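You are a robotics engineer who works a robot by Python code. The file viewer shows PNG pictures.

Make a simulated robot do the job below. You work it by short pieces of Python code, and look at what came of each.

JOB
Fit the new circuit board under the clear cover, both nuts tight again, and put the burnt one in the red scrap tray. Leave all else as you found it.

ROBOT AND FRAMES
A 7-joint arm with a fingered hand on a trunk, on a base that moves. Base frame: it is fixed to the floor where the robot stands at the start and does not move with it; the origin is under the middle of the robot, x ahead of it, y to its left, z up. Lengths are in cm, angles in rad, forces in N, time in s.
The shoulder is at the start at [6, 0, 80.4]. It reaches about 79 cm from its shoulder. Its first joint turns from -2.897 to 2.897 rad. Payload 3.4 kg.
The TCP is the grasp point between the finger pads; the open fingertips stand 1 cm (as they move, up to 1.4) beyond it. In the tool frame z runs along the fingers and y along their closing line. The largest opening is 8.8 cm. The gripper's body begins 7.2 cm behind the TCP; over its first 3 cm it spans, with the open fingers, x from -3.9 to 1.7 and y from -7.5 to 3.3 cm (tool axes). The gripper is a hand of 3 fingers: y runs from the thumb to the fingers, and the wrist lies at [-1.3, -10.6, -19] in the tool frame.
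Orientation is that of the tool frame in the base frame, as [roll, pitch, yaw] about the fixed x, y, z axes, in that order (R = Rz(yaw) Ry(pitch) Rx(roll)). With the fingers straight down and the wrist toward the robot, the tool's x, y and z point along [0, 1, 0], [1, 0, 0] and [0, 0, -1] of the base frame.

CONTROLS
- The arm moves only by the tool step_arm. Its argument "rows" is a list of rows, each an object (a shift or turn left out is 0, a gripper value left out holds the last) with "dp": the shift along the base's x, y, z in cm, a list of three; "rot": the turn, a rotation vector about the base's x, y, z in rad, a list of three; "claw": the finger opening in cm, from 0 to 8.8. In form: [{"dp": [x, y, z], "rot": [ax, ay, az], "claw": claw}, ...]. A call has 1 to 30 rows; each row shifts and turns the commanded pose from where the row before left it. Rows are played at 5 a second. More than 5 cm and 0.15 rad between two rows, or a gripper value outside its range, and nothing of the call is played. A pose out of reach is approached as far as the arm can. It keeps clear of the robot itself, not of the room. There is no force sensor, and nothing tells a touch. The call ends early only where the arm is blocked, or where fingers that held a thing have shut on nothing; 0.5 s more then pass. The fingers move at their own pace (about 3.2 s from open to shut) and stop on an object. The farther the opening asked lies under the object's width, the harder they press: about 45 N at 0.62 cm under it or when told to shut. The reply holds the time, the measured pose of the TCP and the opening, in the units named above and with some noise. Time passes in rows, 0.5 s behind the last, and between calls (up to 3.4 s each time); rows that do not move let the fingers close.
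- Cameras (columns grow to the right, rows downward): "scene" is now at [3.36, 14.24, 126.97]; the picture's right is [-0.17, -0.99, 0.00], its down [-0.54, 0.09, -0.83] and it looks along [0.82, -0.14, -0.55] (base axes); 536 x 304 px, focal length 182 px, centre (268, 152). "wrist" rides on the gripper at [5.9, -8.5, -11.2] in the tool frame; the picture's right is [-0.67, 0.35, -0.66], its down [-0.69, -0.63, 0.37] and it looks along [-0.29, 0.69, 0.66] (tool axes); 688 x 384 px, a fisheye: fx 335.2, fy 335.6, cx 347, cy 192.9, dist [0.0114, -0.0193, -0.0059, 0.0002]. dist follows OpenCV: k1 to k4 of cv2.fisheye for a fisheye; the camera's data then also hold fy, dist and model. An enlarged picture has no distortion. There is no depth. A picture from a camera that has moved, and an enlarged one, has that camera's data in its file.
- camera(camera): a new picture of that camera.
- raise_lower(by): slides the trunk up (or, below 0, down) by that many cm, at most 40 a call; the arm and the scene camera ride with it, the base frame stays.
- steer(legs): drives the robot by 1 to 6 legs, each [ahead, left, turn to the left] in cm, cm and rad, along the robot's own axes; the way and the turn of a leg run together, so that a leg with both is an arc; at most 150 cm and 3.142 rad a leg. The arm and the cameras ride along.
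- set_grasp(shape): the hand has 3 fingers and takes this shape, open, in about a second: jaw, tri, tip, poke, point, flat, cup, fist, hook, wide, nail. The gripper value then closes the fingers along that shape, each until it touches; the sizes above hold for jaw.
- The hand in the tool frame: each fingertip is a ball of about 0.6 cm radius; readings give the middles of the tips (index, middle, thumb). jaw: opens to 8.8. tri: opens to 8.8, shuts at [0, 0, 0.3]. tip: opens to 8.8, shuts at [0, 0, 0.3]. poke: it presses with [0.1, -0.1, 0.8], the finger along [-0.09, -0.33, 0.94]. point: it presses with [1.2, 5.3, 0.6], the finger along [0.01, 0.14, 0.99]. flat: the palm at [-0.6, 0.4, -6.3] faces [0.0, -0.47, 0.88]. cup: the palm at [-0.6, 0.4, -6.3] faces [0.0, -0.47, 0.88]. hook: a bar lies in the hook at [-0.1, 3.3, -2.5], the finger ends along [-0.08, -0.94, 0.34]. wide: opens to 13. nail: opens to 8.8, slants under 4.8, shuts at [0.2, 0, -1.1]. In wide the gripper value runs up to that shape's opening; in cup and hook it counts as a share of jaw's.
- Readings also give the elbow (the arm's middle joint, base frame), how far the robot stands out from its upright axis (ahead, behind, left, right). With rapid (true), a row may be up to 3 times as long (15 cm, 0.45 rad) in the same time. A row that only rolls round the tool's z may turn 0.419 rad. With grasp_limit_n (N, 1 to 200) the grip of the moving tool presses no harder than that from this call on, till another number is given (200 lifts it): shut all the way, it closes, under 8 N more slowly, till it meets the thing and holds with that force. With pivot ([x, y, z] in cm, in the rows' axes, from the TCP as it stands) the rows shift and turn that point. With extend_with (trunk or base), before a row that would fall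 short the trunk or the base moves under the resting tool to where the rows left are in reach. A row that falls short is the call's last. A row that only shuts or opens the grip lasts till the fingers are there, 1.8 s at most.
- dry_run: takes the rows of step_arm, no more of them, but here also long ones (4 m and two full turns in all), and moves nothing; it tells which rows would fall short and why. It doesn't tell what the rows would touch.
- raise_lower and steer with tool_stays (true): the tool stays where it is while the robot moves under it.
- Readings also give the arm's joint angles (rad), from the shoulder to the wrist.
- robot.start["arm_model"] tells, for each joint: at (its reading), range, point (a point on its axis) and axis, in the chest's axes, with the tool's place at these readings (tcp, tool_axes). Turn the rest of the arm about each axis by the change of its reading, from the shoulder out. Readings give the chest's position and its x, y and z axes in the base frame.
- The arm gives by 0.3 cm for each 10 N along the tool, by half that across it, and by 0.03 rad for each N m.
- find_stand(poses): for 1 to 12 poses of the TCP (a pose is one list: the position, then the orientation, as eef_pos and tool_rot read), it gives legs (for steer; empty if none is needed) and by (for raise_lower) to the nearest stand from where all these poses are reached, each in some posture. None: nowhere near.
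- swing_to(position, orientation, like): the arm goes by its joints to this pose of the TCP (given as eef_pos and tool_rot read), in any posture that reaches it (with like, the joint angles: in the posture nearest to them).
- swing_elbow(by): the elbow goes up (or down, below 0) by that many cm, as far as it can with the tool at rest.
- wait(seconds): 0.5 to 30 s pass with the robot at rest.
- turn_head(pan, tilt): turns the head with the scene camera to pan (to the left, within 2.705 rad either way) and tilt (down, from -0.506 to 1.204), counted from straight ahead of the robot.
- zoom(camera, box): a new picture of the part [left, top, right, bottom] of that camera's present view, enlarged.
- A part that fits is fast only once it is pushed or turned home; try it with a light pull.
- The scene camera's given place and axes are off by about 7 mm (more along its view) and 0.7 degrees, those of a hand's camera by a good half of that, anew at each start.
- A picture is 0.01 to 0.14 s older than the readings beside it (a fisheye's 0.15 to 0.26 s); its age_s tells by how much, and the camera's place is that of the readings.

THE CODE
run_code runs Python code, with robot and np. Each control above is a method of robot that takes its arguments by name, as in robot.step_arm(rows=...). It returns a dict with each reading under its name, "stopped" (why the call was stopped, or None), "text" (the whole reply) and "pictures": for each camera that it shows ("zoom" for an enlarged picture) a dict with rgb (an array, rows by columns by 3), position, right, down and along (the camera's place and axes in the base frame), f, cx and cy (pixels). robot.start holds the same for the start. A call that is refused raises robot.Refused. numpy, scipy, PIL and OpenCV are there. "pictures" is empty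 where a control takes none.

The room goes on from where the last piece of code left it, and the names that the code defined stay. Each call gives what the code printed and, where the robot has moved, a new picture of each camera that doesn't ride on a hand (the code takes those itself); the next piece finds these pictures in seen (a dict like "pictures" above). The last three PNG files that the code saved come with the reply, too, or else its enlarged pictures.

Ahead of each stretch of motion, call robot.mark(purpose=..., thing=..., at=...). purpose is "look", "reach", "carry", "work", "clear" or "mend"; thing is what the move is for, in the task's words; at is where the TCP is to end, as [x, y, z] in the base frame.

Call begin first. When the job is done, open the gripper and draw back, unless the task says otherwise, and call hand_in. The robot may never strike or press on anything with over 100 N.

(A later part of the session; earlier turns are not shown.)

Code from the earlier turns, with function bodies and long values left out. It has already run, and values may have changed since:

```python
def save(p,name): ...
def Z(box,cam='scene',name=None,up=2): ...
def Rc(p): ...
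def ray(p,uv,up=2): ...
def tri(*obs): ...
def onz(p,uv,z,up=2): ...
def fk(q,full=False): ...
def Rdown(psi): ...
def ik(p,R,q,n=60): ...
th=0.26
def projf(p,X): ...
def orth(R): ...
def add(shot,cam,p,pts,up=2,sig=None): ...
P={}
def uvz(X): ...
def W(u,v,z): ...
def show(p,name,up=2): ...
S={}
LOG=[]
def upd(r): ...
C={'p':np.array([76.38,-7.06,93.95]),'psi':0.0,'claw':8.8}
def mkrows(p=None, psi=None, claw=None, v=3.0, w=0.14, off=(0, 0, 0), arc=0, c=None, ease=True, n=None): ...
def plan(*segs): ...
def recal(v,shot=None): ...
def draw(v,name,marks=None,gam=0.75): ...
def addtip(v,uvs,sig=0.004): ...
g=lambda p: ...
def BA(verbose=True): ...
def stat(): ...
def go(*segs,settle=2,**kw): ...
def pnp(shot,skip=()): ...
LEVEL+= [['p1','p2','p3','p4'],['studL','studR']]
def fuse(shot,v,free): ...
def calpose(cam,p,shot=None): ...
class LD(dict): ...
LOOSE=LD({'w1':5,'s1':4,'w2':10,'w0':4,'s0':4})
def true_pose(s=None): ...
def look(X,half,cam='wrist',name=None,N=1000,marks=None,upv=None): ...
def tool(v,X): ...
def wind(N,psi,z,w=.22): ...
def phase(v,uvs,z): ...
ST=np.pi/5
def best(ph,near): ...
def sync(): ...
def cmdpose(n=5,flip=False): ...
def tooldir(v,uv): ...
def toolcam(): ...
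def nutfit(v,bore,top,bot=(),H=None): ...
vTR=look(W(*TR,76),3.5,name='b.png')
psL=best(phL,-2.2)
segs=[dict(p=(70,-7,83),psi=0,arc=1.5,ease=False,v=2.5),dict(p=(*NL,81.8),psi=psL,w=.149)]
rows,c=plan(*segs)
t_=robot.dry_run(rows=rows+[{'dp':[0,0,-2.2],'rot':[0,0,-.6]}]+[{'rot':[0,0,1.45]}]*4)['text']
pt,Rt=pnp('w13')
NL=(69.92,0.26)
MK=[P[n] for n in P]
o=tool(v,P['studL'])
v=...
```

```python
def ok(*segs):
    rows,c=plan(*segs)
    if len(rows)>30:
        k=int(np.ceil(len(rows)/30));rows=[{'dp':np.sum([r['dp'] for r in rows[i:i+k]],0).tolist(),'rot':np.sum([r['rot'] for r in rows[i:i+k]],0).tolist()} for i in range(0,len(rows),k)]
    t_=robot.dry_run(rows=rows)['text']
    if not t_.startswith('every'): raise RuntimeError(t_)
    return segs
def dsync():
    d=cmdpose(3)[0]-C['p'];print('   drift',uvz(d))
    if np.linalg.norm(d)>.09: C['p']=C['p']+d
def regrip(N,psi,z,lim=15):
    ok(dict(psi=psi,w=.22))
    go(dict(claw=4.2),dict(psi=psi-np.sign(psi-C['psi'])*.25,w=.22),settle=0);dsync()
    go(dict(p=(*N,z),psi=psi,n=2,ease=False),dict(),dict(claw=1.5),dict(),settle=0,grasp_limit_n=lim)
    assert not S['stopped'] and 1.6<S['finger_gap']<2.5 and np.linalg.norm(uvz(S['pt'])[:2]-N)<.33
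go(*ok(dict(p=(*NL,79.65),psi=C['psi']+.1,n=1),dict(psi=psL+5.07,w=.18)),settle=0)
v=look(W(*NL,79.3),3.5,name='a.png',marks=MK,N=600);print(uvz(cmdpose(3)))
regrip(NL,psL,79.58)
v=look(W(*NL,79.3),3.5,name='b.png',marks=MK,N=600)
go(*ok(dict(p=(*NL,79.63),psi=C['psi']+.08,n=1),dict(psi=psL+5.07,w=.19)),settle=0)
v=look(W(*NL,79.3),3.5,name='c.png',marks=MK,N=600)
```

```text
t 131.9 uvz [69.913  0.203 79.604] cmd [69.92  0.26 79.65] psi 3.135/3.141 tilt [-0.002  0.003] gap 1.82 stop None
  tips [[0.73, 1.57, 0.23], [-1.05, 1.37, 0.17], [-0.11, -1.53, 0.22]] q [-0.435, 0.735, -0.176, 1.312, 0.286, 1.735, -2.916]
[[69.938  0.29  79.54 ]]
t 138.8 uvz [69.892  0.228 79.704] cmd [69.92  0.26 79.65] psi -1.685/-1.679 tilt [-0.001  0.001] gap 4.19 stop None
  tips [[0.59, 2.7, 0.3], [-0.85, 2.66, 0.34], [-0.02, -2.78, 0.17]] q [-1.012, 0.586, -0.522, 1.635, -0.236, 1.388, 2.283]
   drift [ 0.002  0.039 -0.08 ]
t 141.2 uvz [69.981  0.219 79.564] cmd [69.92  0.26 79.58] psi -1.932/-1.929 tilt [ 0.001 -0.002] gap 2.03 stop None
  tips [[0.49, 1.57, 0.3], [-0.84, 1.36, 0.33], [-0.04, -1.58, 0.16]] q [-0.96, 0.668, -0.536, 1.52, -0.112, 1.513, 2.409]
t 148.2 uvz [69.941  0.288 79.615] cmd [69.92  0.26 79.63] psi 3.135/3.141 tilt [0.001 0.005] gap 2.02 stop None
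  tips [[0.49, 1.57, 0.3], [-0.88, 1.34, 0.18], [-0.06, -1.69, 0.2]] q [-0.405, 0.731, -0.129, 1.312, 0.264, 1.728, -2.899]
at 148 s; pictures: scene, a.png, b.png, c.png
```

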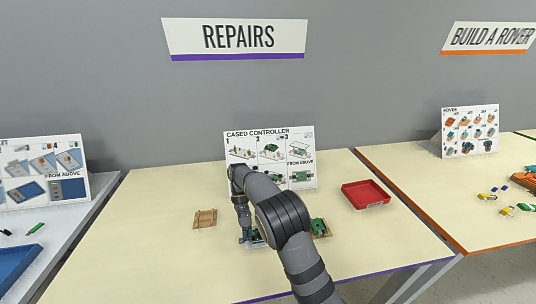

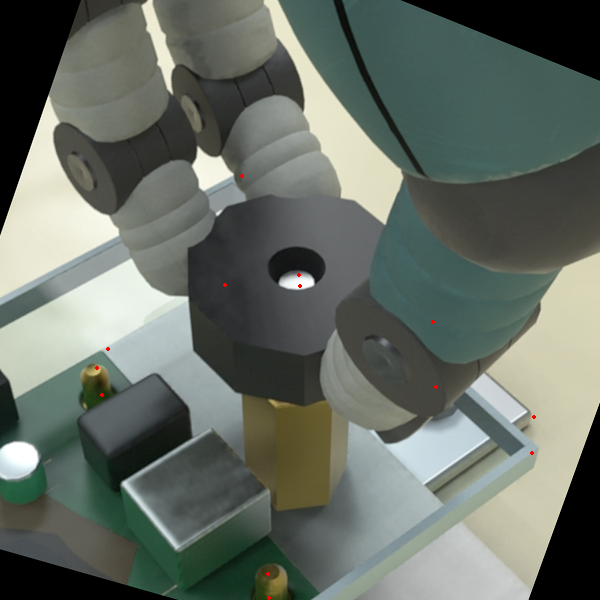

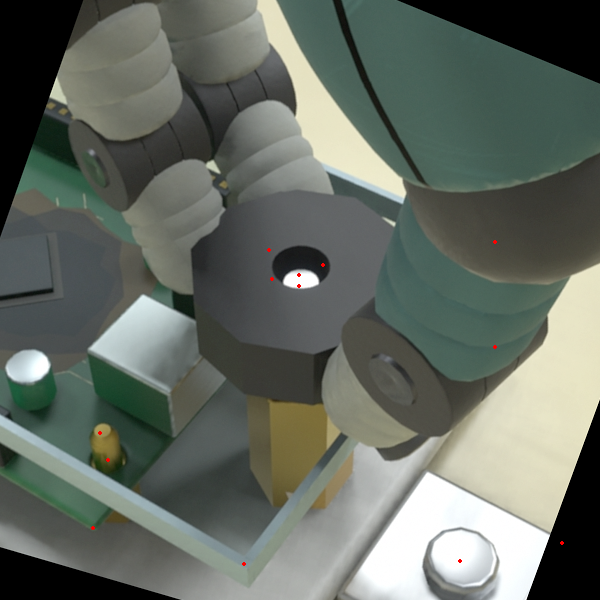

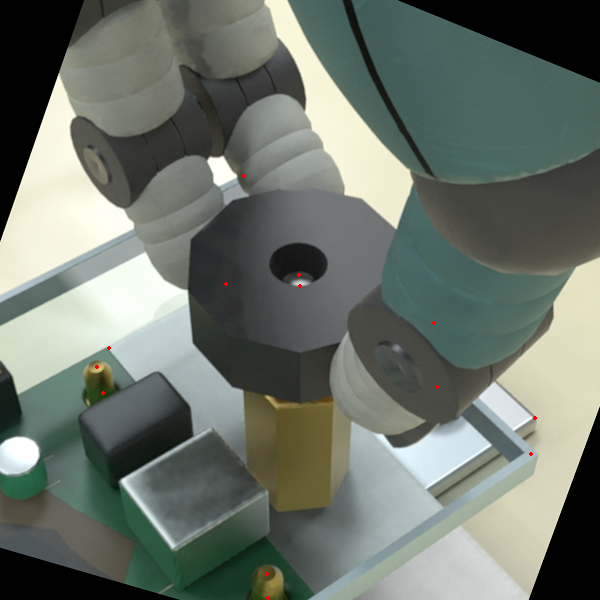

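```python
def dsync():
    d=(cmdpose(3)[0]+S['pt'])/2-C['p'];print('   drift',uvz(d))
    if np.linalg.norm(d)>.1: C['p']=C['p']+d
for z,nm in ((79.68,'a.png'),(79.76,'b.png')):
    regrip(NL,psL,z)
    go(*ok(dict(p=(*NL,z+.05),psi=C['psi']+.08,n=1),dict(psi=psL+5.09,w=.19)),settle=0)
    v=look(W(*NL,79.3),3.5,name=nm,marks=MK,N=600)
    assert 1.6<S['finger_gap']<2.5 and S['pt'][2]<z+.3
```

```text
t 155.1 uvz [69.892  0.207 79.506] cmd [69.92  0.26 79.63] psi -1.685/-1.679 tilt [0.001 0.002] gap 4.2 stop None
  tips [[0.43, 2.74, 0.32], [-0.8, 2.67, 0.24], [0.01, -2.7, 0.29]] q [-0.972, 0.576, -0.469, 1.639, -0.262, 1.386, 2.306]
   drift [-0.019 -0.004 -0.085]
t 157.4 uvz [69.891  0.236 79.672] cmd [69.92  0.26 79.68] psi -1.931/-1.929 tilt [0.004 0.001] gap 2.11 stop None
  tips [[0.64, 1.48, 0.31], [-0.99, 1.43, 0.19], [-0.04, -1.68, 0.18]] q [-0.927, 0.648, -0.485, 1.527, -0.141, 1.513, 2.433]
t 164.2 uvz [69.911  0.124 79.667] cmd [69.92  0.26 79.73] psi 3.147/3.161 tilt [0.    0.009] gap 2.01 stop None
  tips [[0.49, 1.51, 0.4], [-0.94, 1.5, 0.13], [-0.13, -1.44, 0.23]] q [-0.408, 0.728, -0.136, 1.316, 0.262, 1.73, -2.916]
t 171.3 uvz [69.847  0.196 79.713] cmd [69.92  0.26 79.73] psi -1.692/-1.679 tilt [-0.003  0.   ] gap 4.13 stop None
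  tips [[0.53, 2.68, 0.34], [-0.87, 2.69, 0.3], [0.03, -2.8, 0.22]] q [-0.977, 0.578, -0.478, 1.632, -0.255, 1.398, 2.302]
   drift [-0.048 -0.016 -0.03 ]
t 173.4 uvz [69.873  0.259 79.767] cmd [69.92  0.26 79.76] psi -1.939/-1.929 tilt [-0.001  0.   ] gap 2.05 stop None
  tips [[0.55, 1.47, 0.27], [-0.82, 1.43, 0.2], [-0.1, -1.46, 0.22]] q [-0.93, 0.654, -0.494, 1.518, -0.131, 1.524, 2.429]
t 180.2 uvz [69.906  0.26  79.768] cmd [69.92  0.26 79.81] psi 3.152/3.161 tilt [-0.002  0.002] gap 1.98 stop None
  tips [[0.51, 1.55, 0.32], [-0.82, 1.43, 0.2], [-0.1, -1.46, 0.22]] q [-0.452, 0.737, -0.195, 1.306, 0.288, 1.745, -2.932]
at 180 s; pictures: scene, a.png, b.png
```

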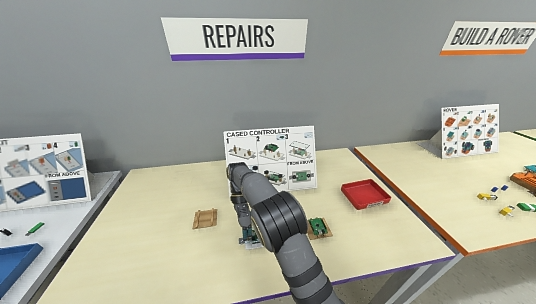

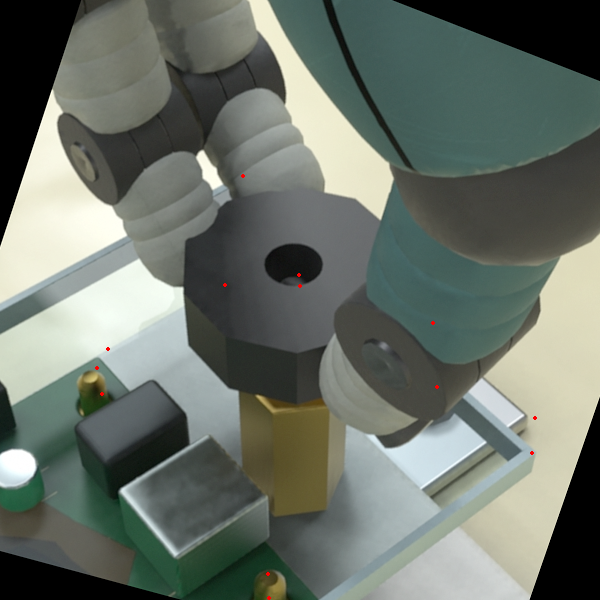

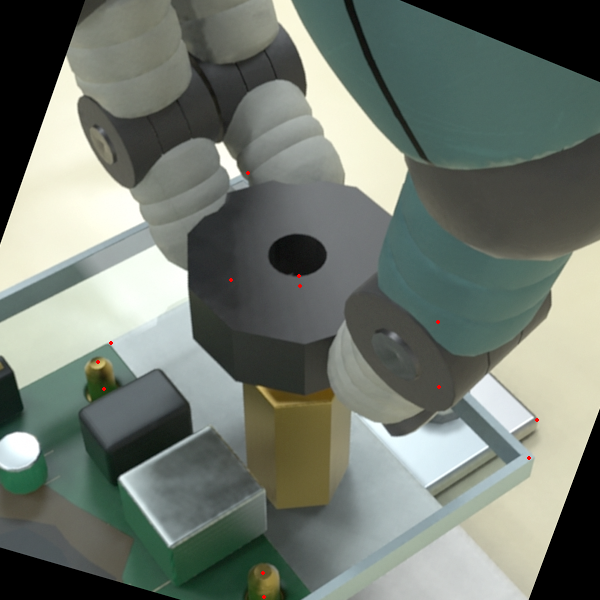

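```python
regrip(NL,psL-ST,79.82)
go(*ok(dict(p=(*NL,79.87),psi=C['psi']+.08,n=1),dict(psi=2.0,w=.19)),settle=0)
go(*ok(dict(p=(*NL,80.22),psi=3.15,w=.149)),settle=1)
v=look(W(*NL,79.3),3.5,name='a.png',marks=MK)
```

```text
t 187.9 uvz [69.94   0.158 79.798] cmd [69.92  0.26 79.81] psi -2.316/-2.307 tilt [-0.001 -0.004] gap 4.21 stop None
  tips [[0.48, 2.69, 0.35], [-0.94, 2.71, 0.33], [-0.05, -2.82, 0.17]] q [-0.85, 0.749, -0.525, 1.377, 0.061, 1.684, 2.646]
   drift [ 0.017 -0.022 -0.019]
t 190.3 uvz [70.004  0.176 79.854] cmd [69.92  0.26 79.82] psi -2.566/-2.557 tilt [-0.001 -0.002] gap 2.05 stop None
  tips [[0.47, 1.54, 0.3], [-0.85, 1.58, 0.14], [0.16, -1.63, 0.24]] q [-0.794, 0.791, -0.543, 1.312, 0.194, 1.761, 2.808]
t 196.6 uvz [69.805  0.132 79.757] cmd [69.92  0.26 79.87] psi 1.987/2.000 tilt [0.002 0.004] gap 1.98 stop None
  tips [[0.46, 1.4, 0.34], [-1.02, 1.44, 0.13], [0.03, -1.61, 0.18]] q [-0.417, 0.48, -0.361, 1.747, 0.803, 1.312, -2.279]
t 199.0 uvz [69.875  0.105 80.06 ] cmd [69.92  0.26 80.22] psi 3.134/3.150 tilt [0.    0.002] gap 1.97 stop None
  tips [[0.46, 1.4, 0.34], [-0.88, 1.53, 0.2], [-0.15, -1.6, 0.22]] q [-0.463, 0.728, -0.22, 1.314, 0.305, 1.747, -2.93]
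at 199 s; pictures: scene, a.png
```

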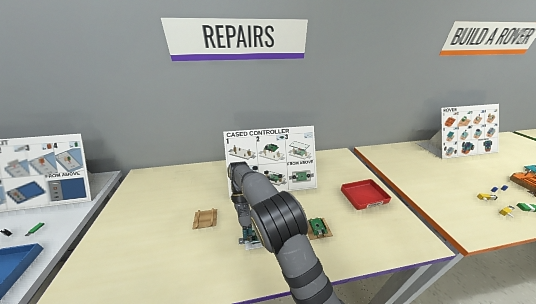

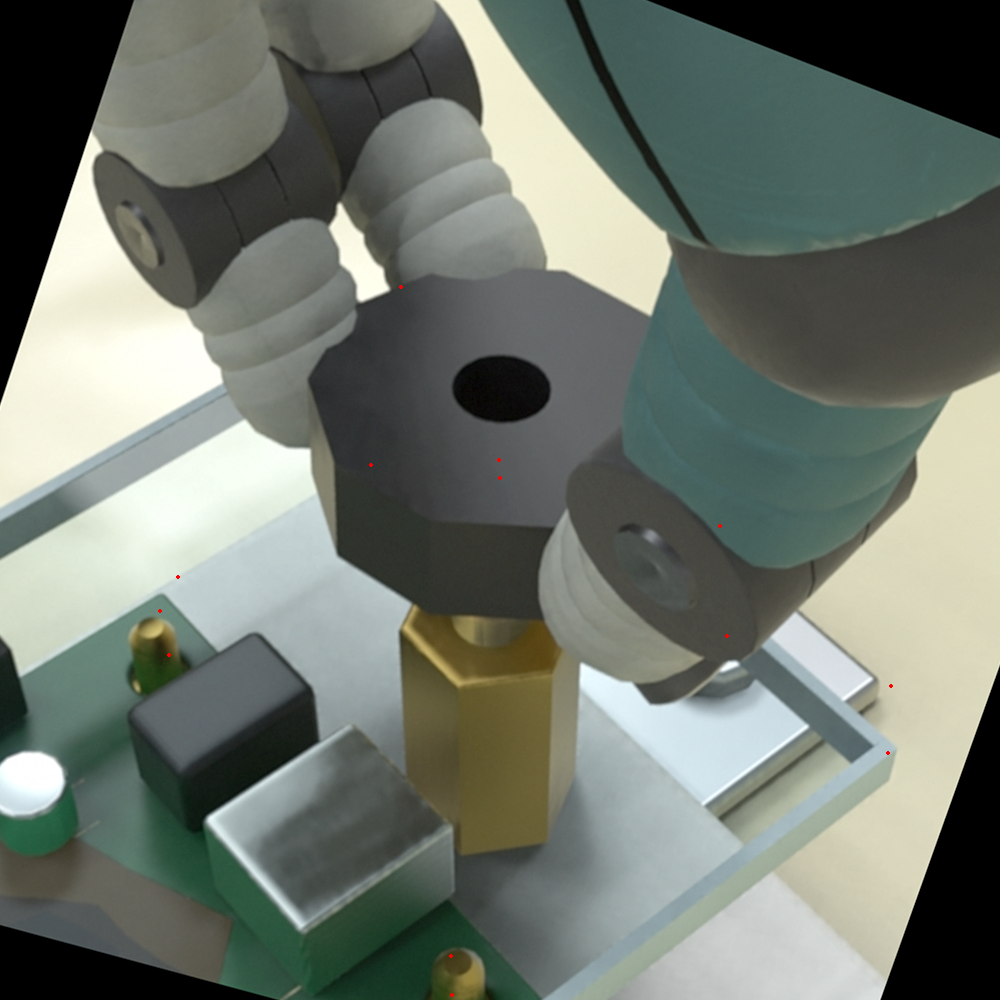

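```python
TL=(80.0,-2.0)
robot.mark(purpose='carry',thing='the left nut',at=W(*TL,76.3).tolist())
go(*ok(dict(p=(*NL,82.2),v=.7,ease=False),dict(p=(*TL,78.2),psi=0,w=.149,arc=2.0)),settle=1)
v=look(S['pt']-[0,0,.5],4,name='a.png')
```

```text
t 205.0 uvz [80.095 -2.051 78.13 ] cmd [80.  -2.  78.2] psi -0.011/0.000 tilt [-0.001  0.006] gap 2.0 stop None
  tips [[0.46, 1.4, 0.34], [-0.88, 1.53, 0.2], [0.02, -1.55, 0.16]] q [-1.084, 0.522, -0.916, 1.97, 0.759, 0.271, -0.297]
at 205 s; pictures: scene, a.png
```

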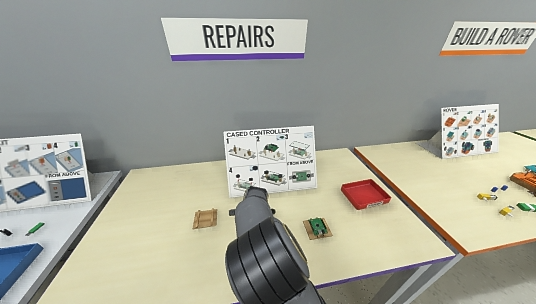

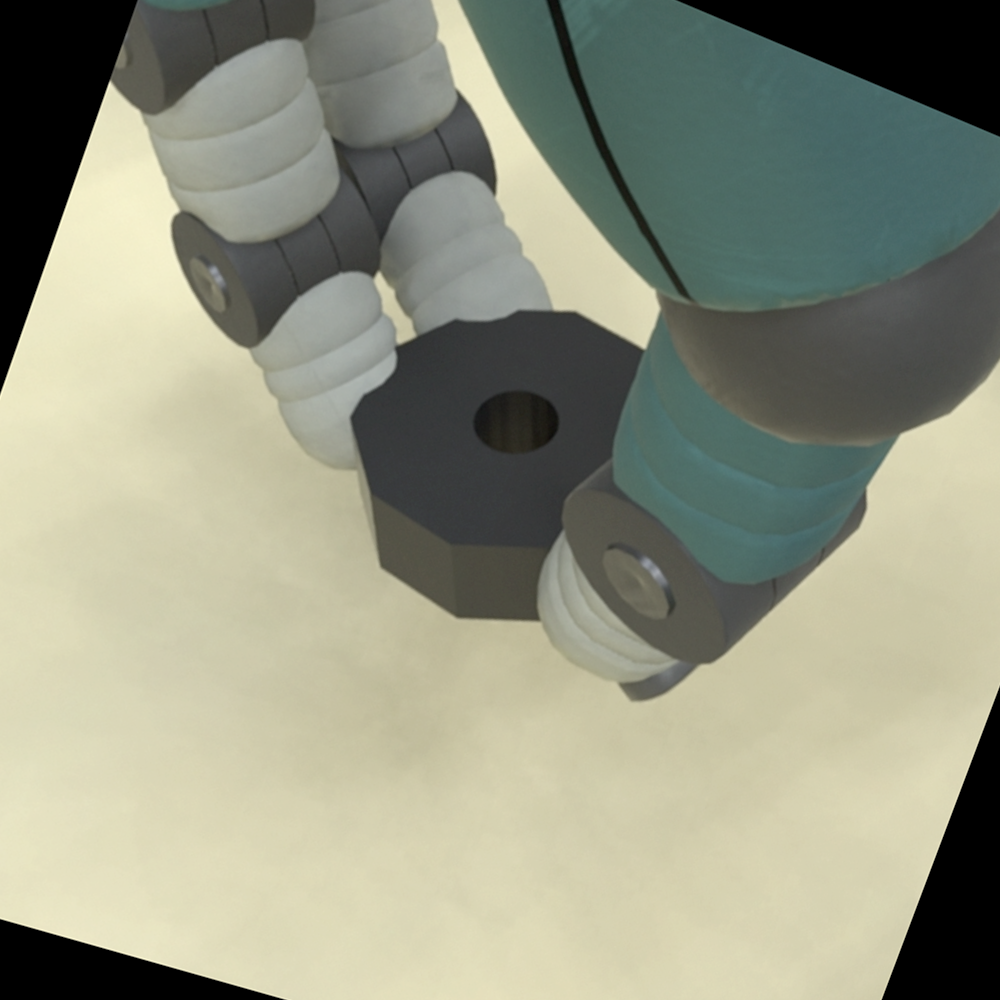

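```python
go(dict(p=(*TL,76.3),v=.8),settle=0)
robot.mark(purpose='clear',thing='the left nut',at=W(*TL,79).tolist())
go(dict(claw=4.2),dict(p=(*TL,79),v=1.5),settle=2)
vTL=look(W(*TL,76),3.5,name='a.png')
robot.mark(purpose='reach',thing='the clear cover',at=W(69.93,-4.35,78.55).tolist())
go(*ok(dict(p=(69.93,-4.35,81.0),psi=0.003,claw=7.8,arc=2.2,v=2.2)),settle=3)
v14=look(W(69.9,-4.4,78),7.5,name='b.png',marks=MK);save(v14['full'],'c.png')
```

```text
t 206.5 uvz [79.96  -2.101 76.295] cmd [80.  -2.  76.3] psi -0.012/0.000 tilt [-0.002  0.005] gap 2.0 stop None
  tips [[0.46, 1.4, 0.34], [-0.88, 1.53, 0.2], [0.02, -1.55, 0.16]] q [-1.011, 0.534, -0.824, 1.984, 0.798, 0.213, -0.34]
t 209.0 uvz [79.959 -2.085 78.958] cmd [80. -2. 79.] psi -0.012/0.000 tilt [-0.002  0.005] gap 4.12 stop None
  tips [[0.46, 2.66, 0.28], [-0.89, 2.65, 0.3], [0.04, -2.68, 0.16]] q [-1.119, 0.51, -0.956, 1.97, 0.724, 0.293, -0.265]
t 211.5 uvz [70.028 -4.316 80.908] cmd [69.93 -4.35 81.  ] psi -0.011/0.003 tilt [-0.001 -0.003] gap 7.78 stop None
  tips [[0.53, 4.51, 0.32], [-0.85, 4.51, 0.32], [-0.08, -4.59, 0.29]] q [-2.03, 0.326, -1.784, 2.379, 0.487, 0.234, -0.094]
at 212 s; pictures: scene, a.png, b.png, c.png
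```

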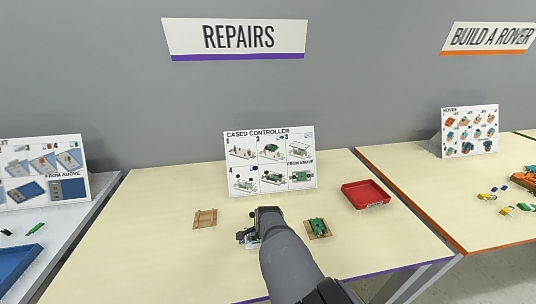

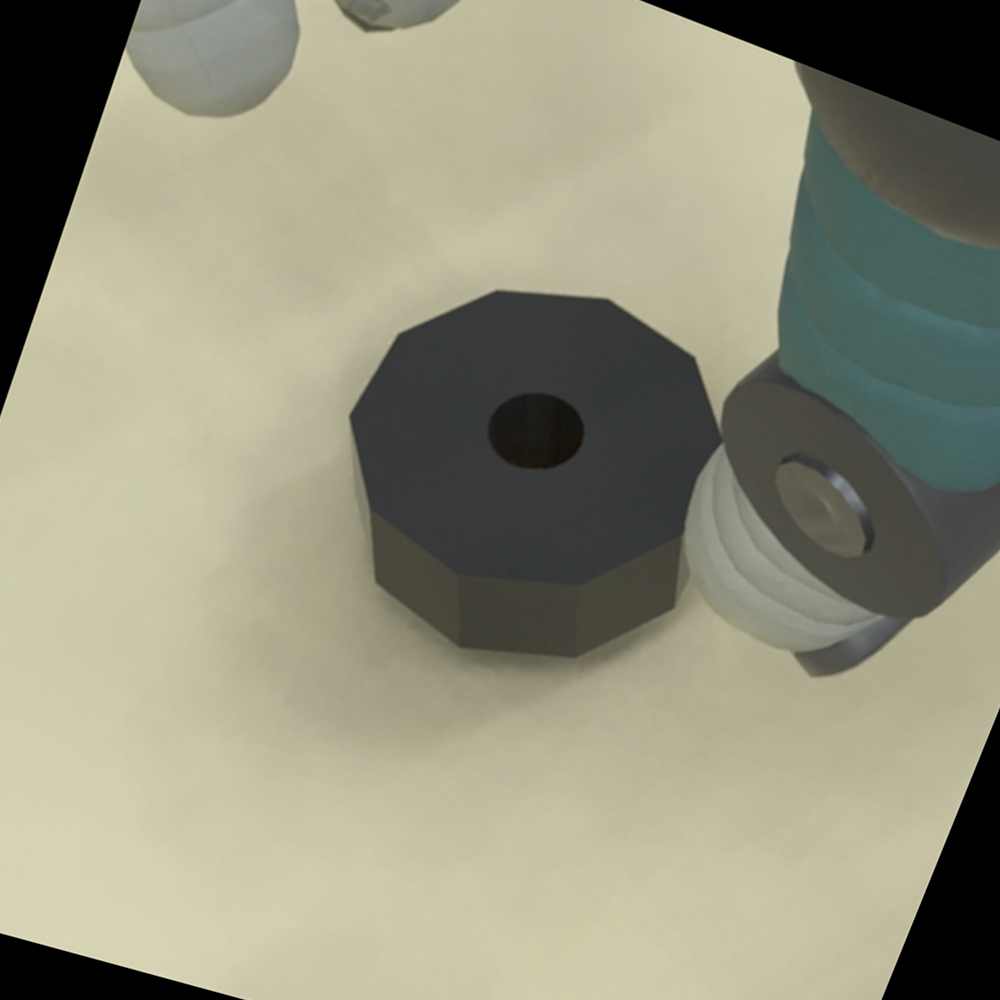

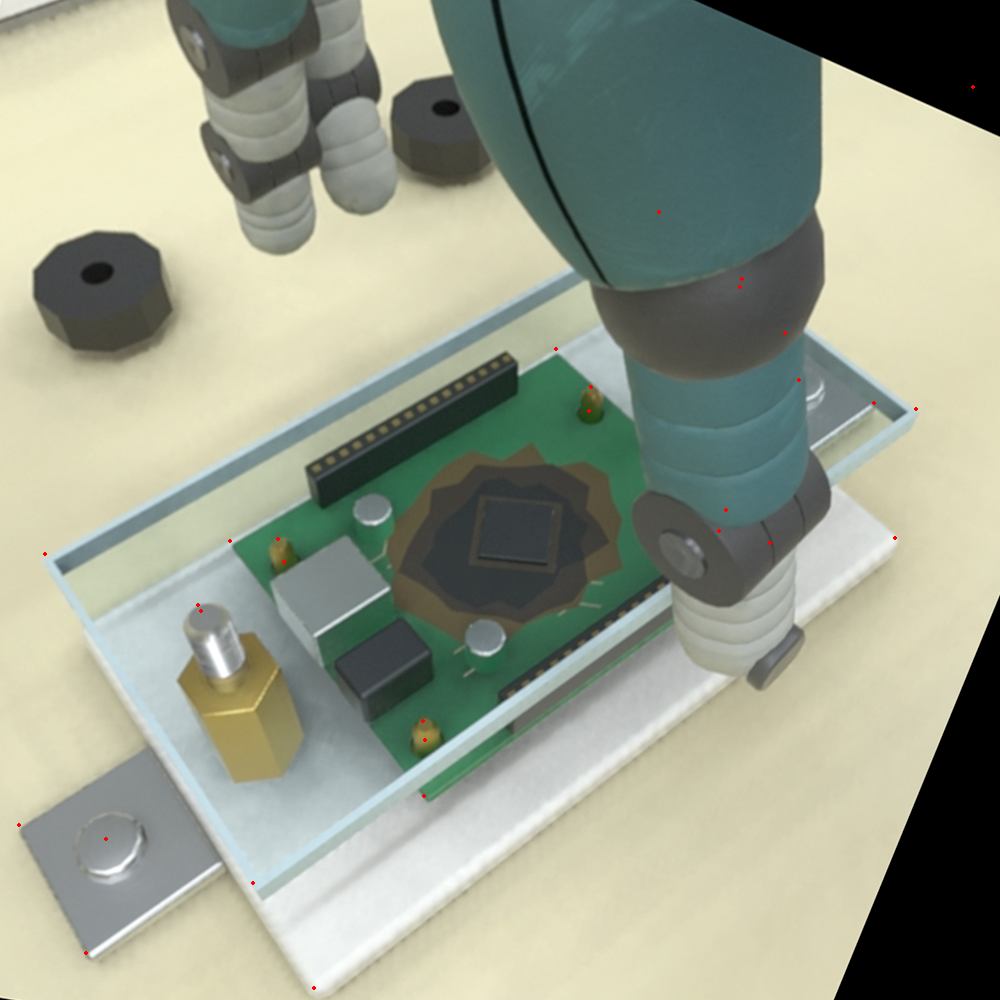

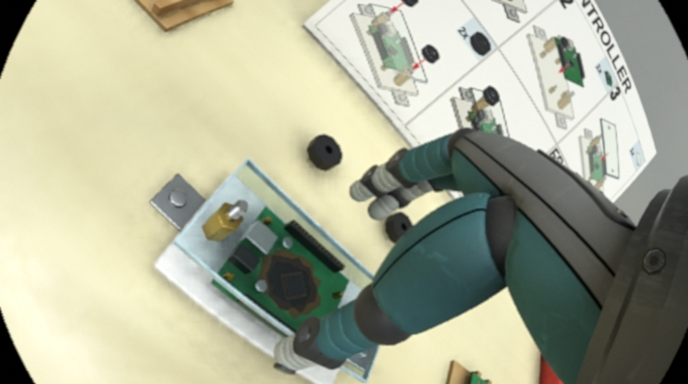

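```python
add('w14','wrist',v14,dict(studL=(206,618),p1=(280,543),p2=(425,723),p4=(593,392),ob1=(232,547),ob4=(556,353),tabLF=(20,828),tabLN=(90,955),scrL=(109,842),tabRN=(875,404),tnL=(96,272),tnR=(446,107)),up=1)
add('w12','wrist',vTR,dict(tnR=(532,432)),up=1);add('w15','wrist',vTL,dict(tnL=(536,431)),up=1)
LEVEL.append(['tnL','tnR'])
pt,Rt=pnp('w14');BA(['tn','stud']);pt,Rt=pnp('w14');recal(v14,'w14')
cov=[uvz(onz(v14,uv,78.47,1)) for uv in [(45,559),(258,884),(918,412)]];print(cov,(cov[0]+cov[2])/2)
print(phase(vTL,[(350,415),(399,334),(497,291),(608,299),(694,356),(721,437),(579,583),(458,574),(370,508)],76.4))
print(uvz(cmdpose(3)),uvz(S['p']),S['tool_rot'],uvz(np.array(S['elbow'])))
for L in LOG[-6:]:
    R=L['R'];print(np.arctan2(R[1,1],R[0,1])-th,uvz(R[:,2]))
```

```text
w14 tcp [70.051 -4.29  80.978] psi -0.0082 tilt [-0.003 -0.001] rms 1.91 dcam [ 0.061 -0.015  0.12 ] [ 0.002  0.003 -0.001]
cal {'wrist': array([-0.014, -0.148,  0.648,  0.004, -0.003,  0.003]), 'scene': array([ 0.267, -0.102,  0.668, -0.002,  0.007,  0.001])} sd [0.044 0.042 0.065 0.002 0.002 0.002] rms 0.9708246181877734 odo [0.012 0.12  0.001] tips [-0.5  0.9 -0.1 -0.3  0.4 -0.   1.7  1.4 -0.4]
bad [('w1', 'ob3', np.float64(3.7)), ('w3', 'covFR', np.float64(3.7)), ('w7', 'covNR', np.float64(3.2)), ('w7', 'ob4', np.float64(3.3))]
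shots {'s0': 0.6, 'w0': 1.5, 'w1': 1.6, 's1': 0.6, 'w2': 0.3, 'w3': 1.2, 'w4': 2.2, 'w5': 1.1, 'w6': 2.0, 'w7': 2.9, 'w11': 2.0, 'w12': 1.5, 'w13': 1.5, 'w14': 1.4, 'w15': 1.1}
studL [69.94   0.236 79.511] [0.04 0.04 0.07]
studR [69.954 -9.135 79.522] [0.03 0.03 0.07]
tnL [80.006 -2.234 76.52 ] [0.08 0.04 0.1 ]
tnR [ 80.089 -10.759  76.52 ] [0.07 0.05 0.1 ]
w14 tcp [70.053 -4.303 80.953] psi -0.0086 tilt [ 0.001 -0.002] rms 1.06 dcam [ 0.022 -0.016  0.058] [ 0.001 -0.001 -0.001]
[array([72.82 ,  1.428, 78.47 ]), array([67.075,  1.389, 78.47 ]), array([ 67.064, -10.327,  78.47 ])] [69.942 -4.449 78.47 ]
(array([80.104, -2.378,  1.3  ]), np.float64(0.21811056064812018))
[[69.978 -4.289 80.943]] [70.001 -4.207 80.86 ] [3.14, 0.005, 1.82] [ 33.527  -5.794 116.96 ]
1.9893969436261913 [ 0.004  0.003 -1.   ]
-3.1498092900378767 [ 0.003  0.005 -1.   ]
-0.010792770894277076 [-0.001  0.006 -1.   ]
-0.01079395618658155 [-0.001  0.004 -1.   ]
-0.00878554880392357 [-0.004  0.003 -1.   ]
-0.01078836355339502 [ 0.002 -0.005 -1.   ]
at 212 s; pictures: scene
```

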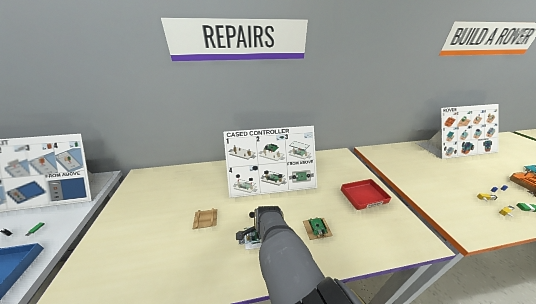

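```python
C['p']=W(70.03,-4.30,80.94);C['psi']=-0.009
phTL=0.218;MK=[P[n] for n in P]
go(dict(p=(69.97,-4.35,78.55),psi=0.002,v=1.0),dict(claw=4.6),dict(),settle=1,grasp_limit_n=10)
v16=look(W(69.9,-4.4,78),7.5,name='a.png',marks=MK)
v16b=look(W(69.9,-4.4,78.3),4,name='b.png')
for segs in ([dict(p=(69.97,-4.35,81.5)),dict(p=(81.7,16.55,77),arc=1.5)],):
    rows,c=plan(*segs);print(len(rows),robot.dry_run(rows=rows[:30])['text'][:400])
```

```text
t 214.4 uvz [69.917 -4.317 78.506] cmd [69.97 -4.35 78.55] psi -0.002/0.002 tilt [ 0.001 -0.005] gap 5.29 stop None
  tips [[0.63, 3.24, 0.31], [-0.91, 3.24, 0.29], [0.02, -3.42, 0.29]] q [-1.84, 0.278, -1.569, 2.407, 0.478, 0.129, -0.096]
13 every row is in reach
fingertips at the last pose, as now bent (base frame): [[77.6, 38.4, 76.7], [78.0, 37.0, 76.7], [71.4, 36.2, 76.7]]
at 214 s; pictures: scene, a.png, b.png
```

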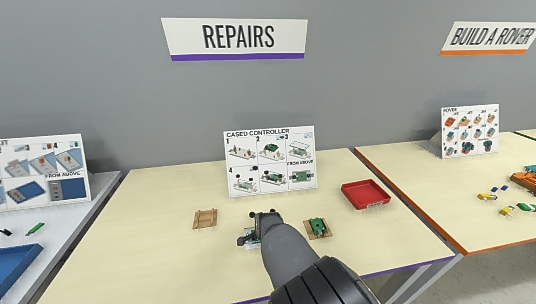

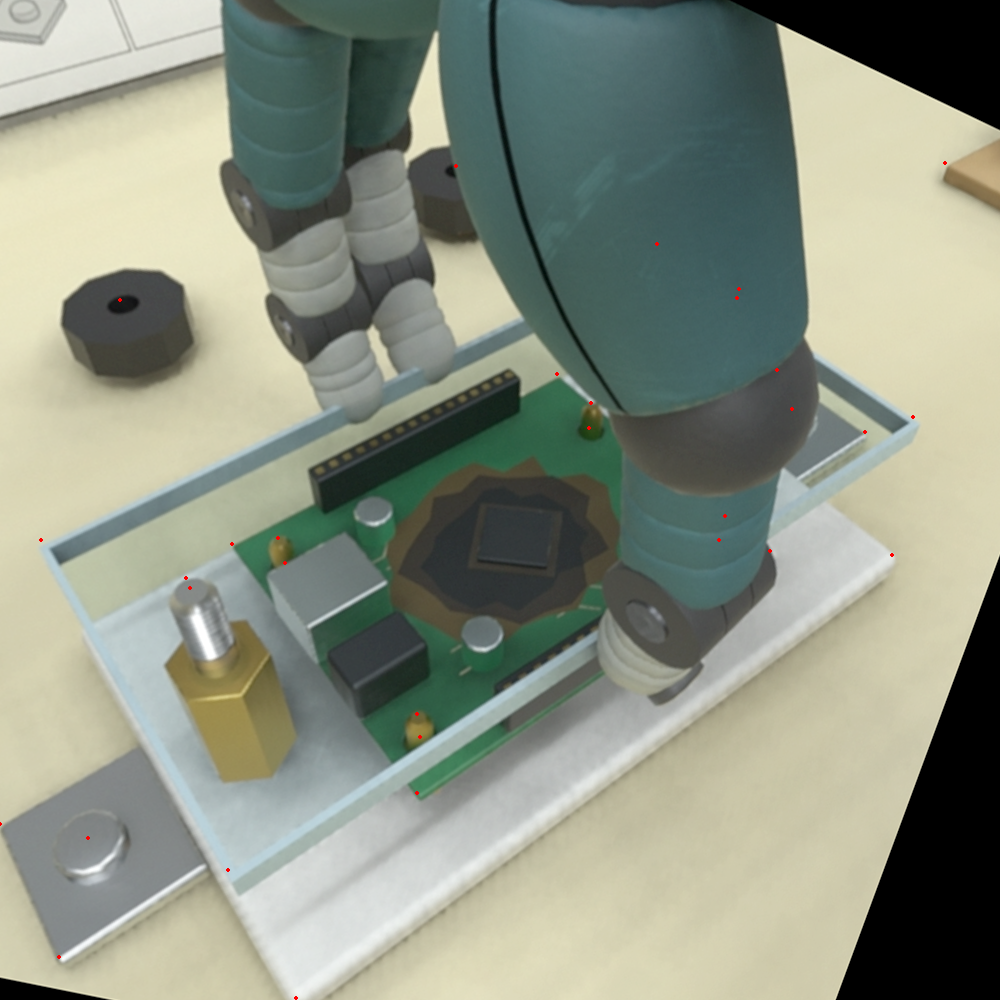

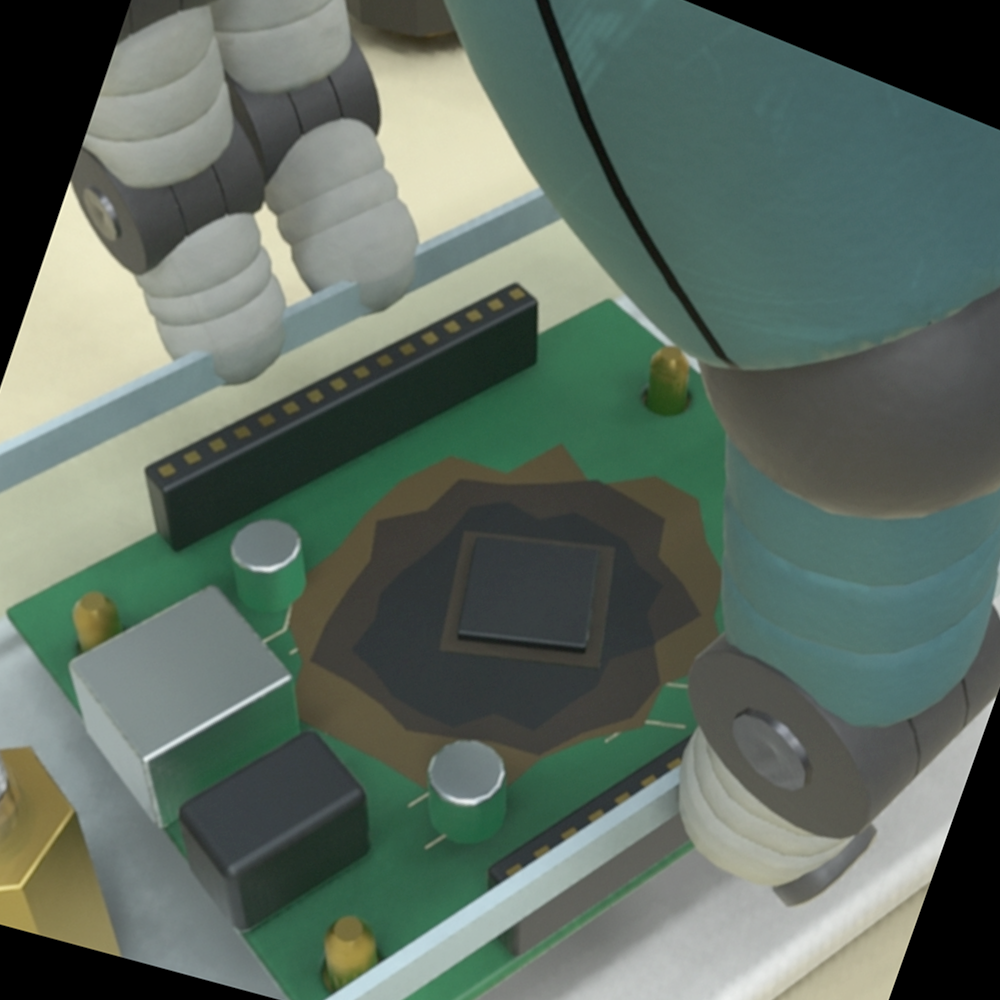

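```python
add('w16','wrist',v16,dict(studL=(192,593),p1=(279,541),p2=(418,717),p4=(592,407),ob1=(233,546),ob4=(558,378),tabLN=(61,960),scrL=(91,841),tabRN=(866,434),tnL=(123,303),crFL=(945,167)),up=1)
pt16,Rt16=pnp('w16');recal(v16,'w16')
cov=[uvz(onz(v16,uv,78.47,1)) for uv in [(41,545),(233,873),(918,422)]];print(cov,(cov[0]+cov[2])/2)
print([ (n,uvz(P[n])) for n in P if n.startswith('rail')])
robot.mark(purpose='carry',thing='the clear cover',at=W(81.7,16.6,76.95).tolist())
go(dict(p=(69.97,-4.35,81.0),v=.5),settle=1)
v17=look(W(69.9,-4.4,80),8,name='a.png',marks=MK)
```

```text
w16 tcp [69.936 -4.291 78.564] psi 0.0006 tilt [ 0.001 -0.004] rms 1.25 dcam [-0.001 -0.011  0.068] [ 0.    -0.     0.001]
[array([72.796,  1.42 , 78.47 ]), array([67.042,  1.391, 78.47 ]), array([ 67.015, -10.346,  78.47 ])] [69.905 -4.463 78.47 ]
[('railLF1', array([85.739, 19.603, 76.491])), ('railLF2', array([85.698, 18.863, 76.491])), ('railLN1', array([77.882, 19.56 , 76.491])), ('railLN2', array([77.835, 18.818, 76.491])), ('railRF1', array([85.742, 14.044, 76.492])), ('railRF2', array([85.703, 13.3  , 76.492])), ('railRN1', array([77.902, 13.983, 76.491])), ('railRN2', array([77.878, 13.245, 76.488]))]
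t 216.1 uvz [69.86  -4.345 80.948] cmd [69.97 -4.35 81.  ] psi -0.003/0.002 tilt [-0.001 -0.003] gap 5.23 stop None
  tips [[0.63, 3.24, 0.31], [-0.91, 3.24, 0.29], [0.02, -3.42, 0.29]] q [-2.058, 0.319, -1.812, 2.386, 0.482, 0.232, -0.101]
at 216 s; pictures: scene, a.png
```

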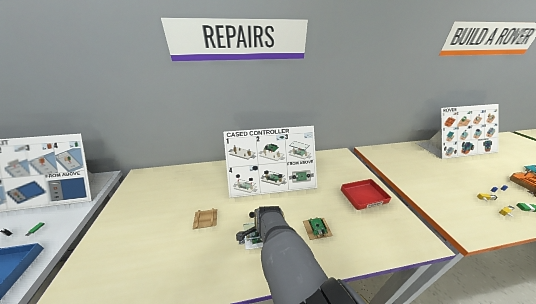

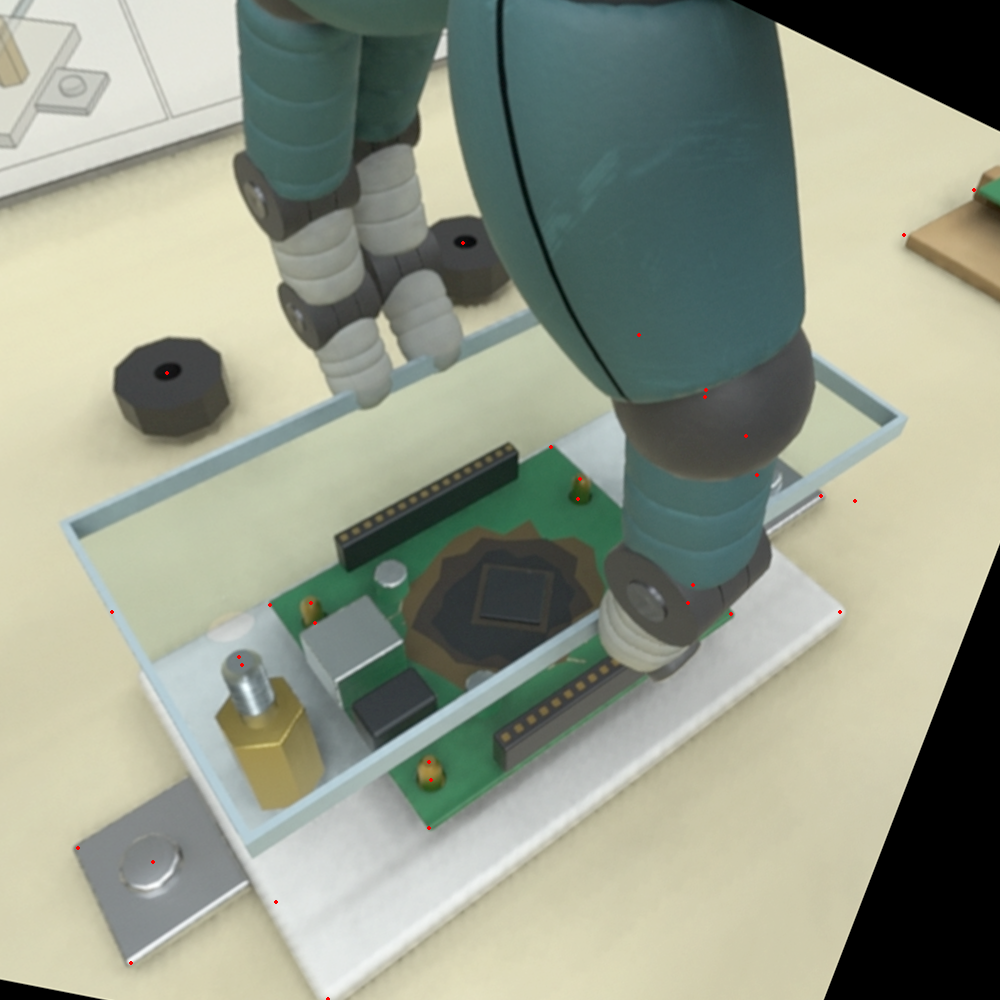

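```python
def toolz(v,uv,z):
    o=toolcam();d=tooldir(v,uv);return o+d*(z-o[2])/d[2]
print([toolz(v16,uv,.09) for uv in [(41,545),(233,873),(918,422)]]);print([toolz(v17,uv,.09) for uv in [(60,522),(248,840),(908,416),(231,626)]])
RS=(81.8,16.55)
go(*ok(dict(p=(*RS,78.3),psi=0.004,arc=1.6,v=2.8)),settle=2)
v18=look(W(*RS,77),8,name='a.png',marks=MK);print(uvz(np.array(S['elbow'])))
```

```text
[array([5.71 , 2.876, 0.09 ]), array([ 5.684, -2.882,  0.09 ]), array([-6.028, -2.935,  0.09 ])]
[array([5.748, 2.947, 0.09 ]), array([ 5.698, -2.91 ,  0.09 ]), array([-5.919, -3.031,  0.09 ]), array([ 4.553, -0.168,  0.09 ])]
t 219.0 uvz [81.608 16.5   78.237] cmd [81.8  16.55 78.3 ] psi 0.006/0.004 tilt [-0.001 -0.001] gap 5.26 stop None
  tips [[0.63, 3.24, 0.31], [-0.91, 3.24, 0.29], [0.02, -3.42, 0.29]] q [-1.339, 0.981, -1.058, 1.442, 0.689, 0.602, 0.293]
[ 42.002   7.235 105.56 ]
at 219 s; pictures: scene, a.png
```

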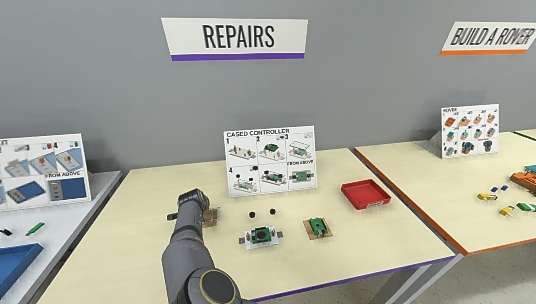

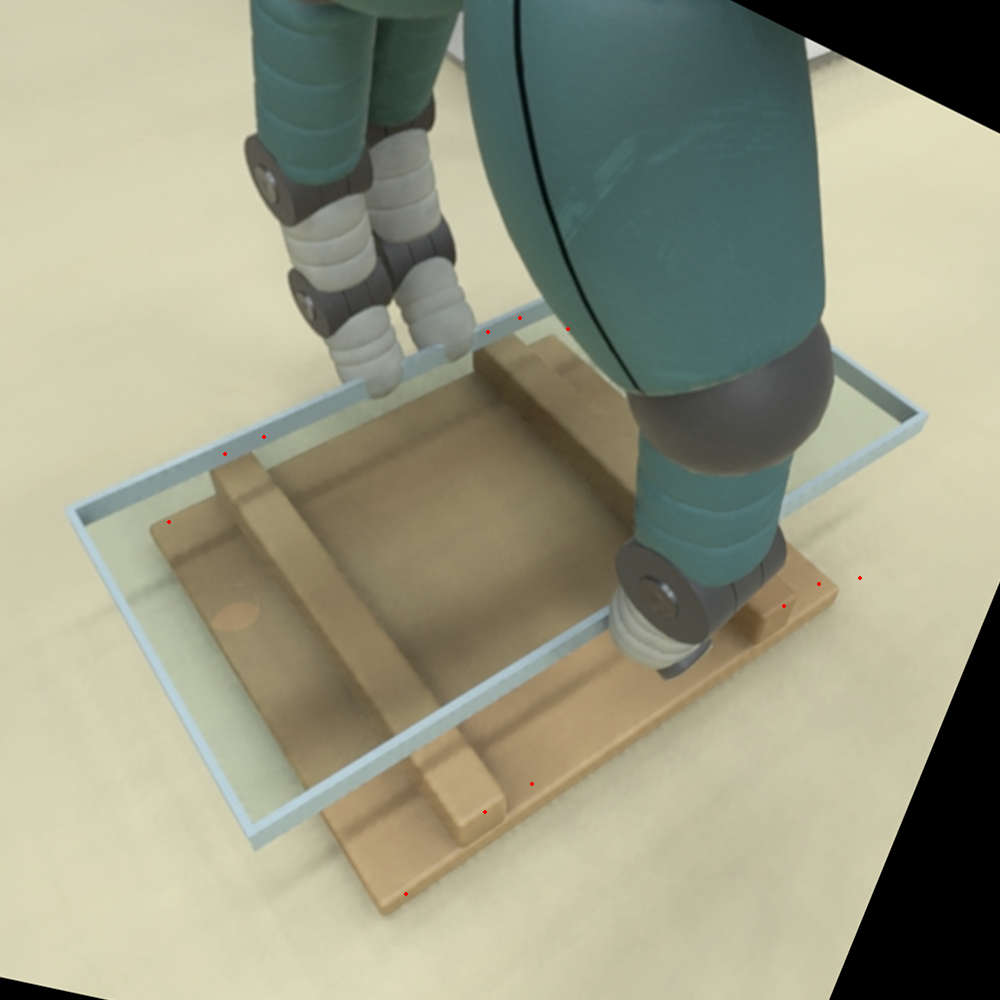

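```python
add('w18','wrist',v18,dict(restFL=(149,528),restNL=(384,903),restFR=(553,334),restNR=(838,585),railLN1=(460,824),railLN2=(506,795),railRN1=(760,618),railRN2=(796,595)),up=1)
BA(['rail','rest']);MK=[P[n] for n in P]
rc=uvz(np.mean([P[n] for n in P if n.startswith('rail')],0));pt,Rt=pnp('w18');print(rc)
C['p']=(C['p']+pt)/2
RS=(rc[0],rc[1]+.12)
go(dict(p=(*RS,rc[2]+.36),v=.6),settle=1)
v19=look(W(*RS,77),8,name='a.png',marks=MK)
```

```text
cal {'wrist': array([-0.013, -0.16 ,  0.574,  0.004, -0.003,  0.003]), 'scene': array([ 0.336, -0.16 ,  0.278, -0.001,  0.006,  0.   ])} sd [0.044 0.038 0.063 0.002 0.001 0.002] rms 0.9817201025681944 odo [-0.127  0.017  0.006] tips [-0.5  1.  -0.1 -0.3  0.5 -0.   1.8  1.2 -0.2]
bad [('w1', 'ob3', np.float64(3.8)), ('w3', 'covFR', np.float64(3.7)), ('w6', 'covNR', np.float64(3.0)), ('w7', 'covNR', np.float64(3.1)), ('w7', 'ob4', np.float64(3.6))]
shots {'s0': 0.5, 'w0': 1.9, 'w1': 1.4, 's1': 0.5, 'w2': 0.3, 'w3': 1.2, 'w4': 2.0, 'w5': 0.9, 'w6': 2.1, 'w7': 3.1, 'w11': 2.0, 'w12': 2.3, 'w13': 1.6, 'w14': 1.3, 'w15': 1.9, 'w16': 0.8, 'w18': 2.2}
railLF1 [85.876 19.841 76.393] [0.1  0.1  0.08]
railLF2 [85.834 19.094 76.393] [0.1  0.1  0.08]
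railLN1 [77.925 19.78  76.394] [0.07 0.07 0.08]
railLN2 [77.898 19.049 76.393] [0.07 0.07 0.08]
railRF1 [85.877 14.245 76.395] [0.08 0.08 0.08]
railRF2 [85.838 13.495 76.395] [0.08 0.08 0.08]
railRN1 [77.959 14.201 76.39 ] [0.06 0.06 0.08]
railRN2 [77.936 13.44  76.391] [0.06 0.06 0.08]
restFL [85.836 21.133 75.486] [0.09 0.09 0.08]
restFR [85.847 12.162 75.489] [0.07 0.07 0.08]
restNL [77.921 21.049 75.486] [0.07 0.08 0.08]
restNR [77.967 12.084 75.482] [0.06 0.06 0.08]
w18 tcp [81.569 16.405 78.256] psi 0.0047 tilt [-0.006 -0.001] rms 0.36 dcam [ 0.01  -0.125  0.073] [ 0.     0.004 -0.   ]
[81.893 16.643 76.393]
t 220.3 uvz [81.986 16.718 76.901] cmd [81.893 16.763 76.753] psi 0.006/0.004 tilt [ 0.002 -0.001] gap 5.25 stop None
  tips [[0.59, 3.06, 0.36], [-0.91, 3.24, 0.29], [0.02, -3.42, 0.29]] q [-1.319, 1.011, -1.035, 1.426, 0.7, 0.579, 0.298]
at 220 s; pictures: scene, a.png
```

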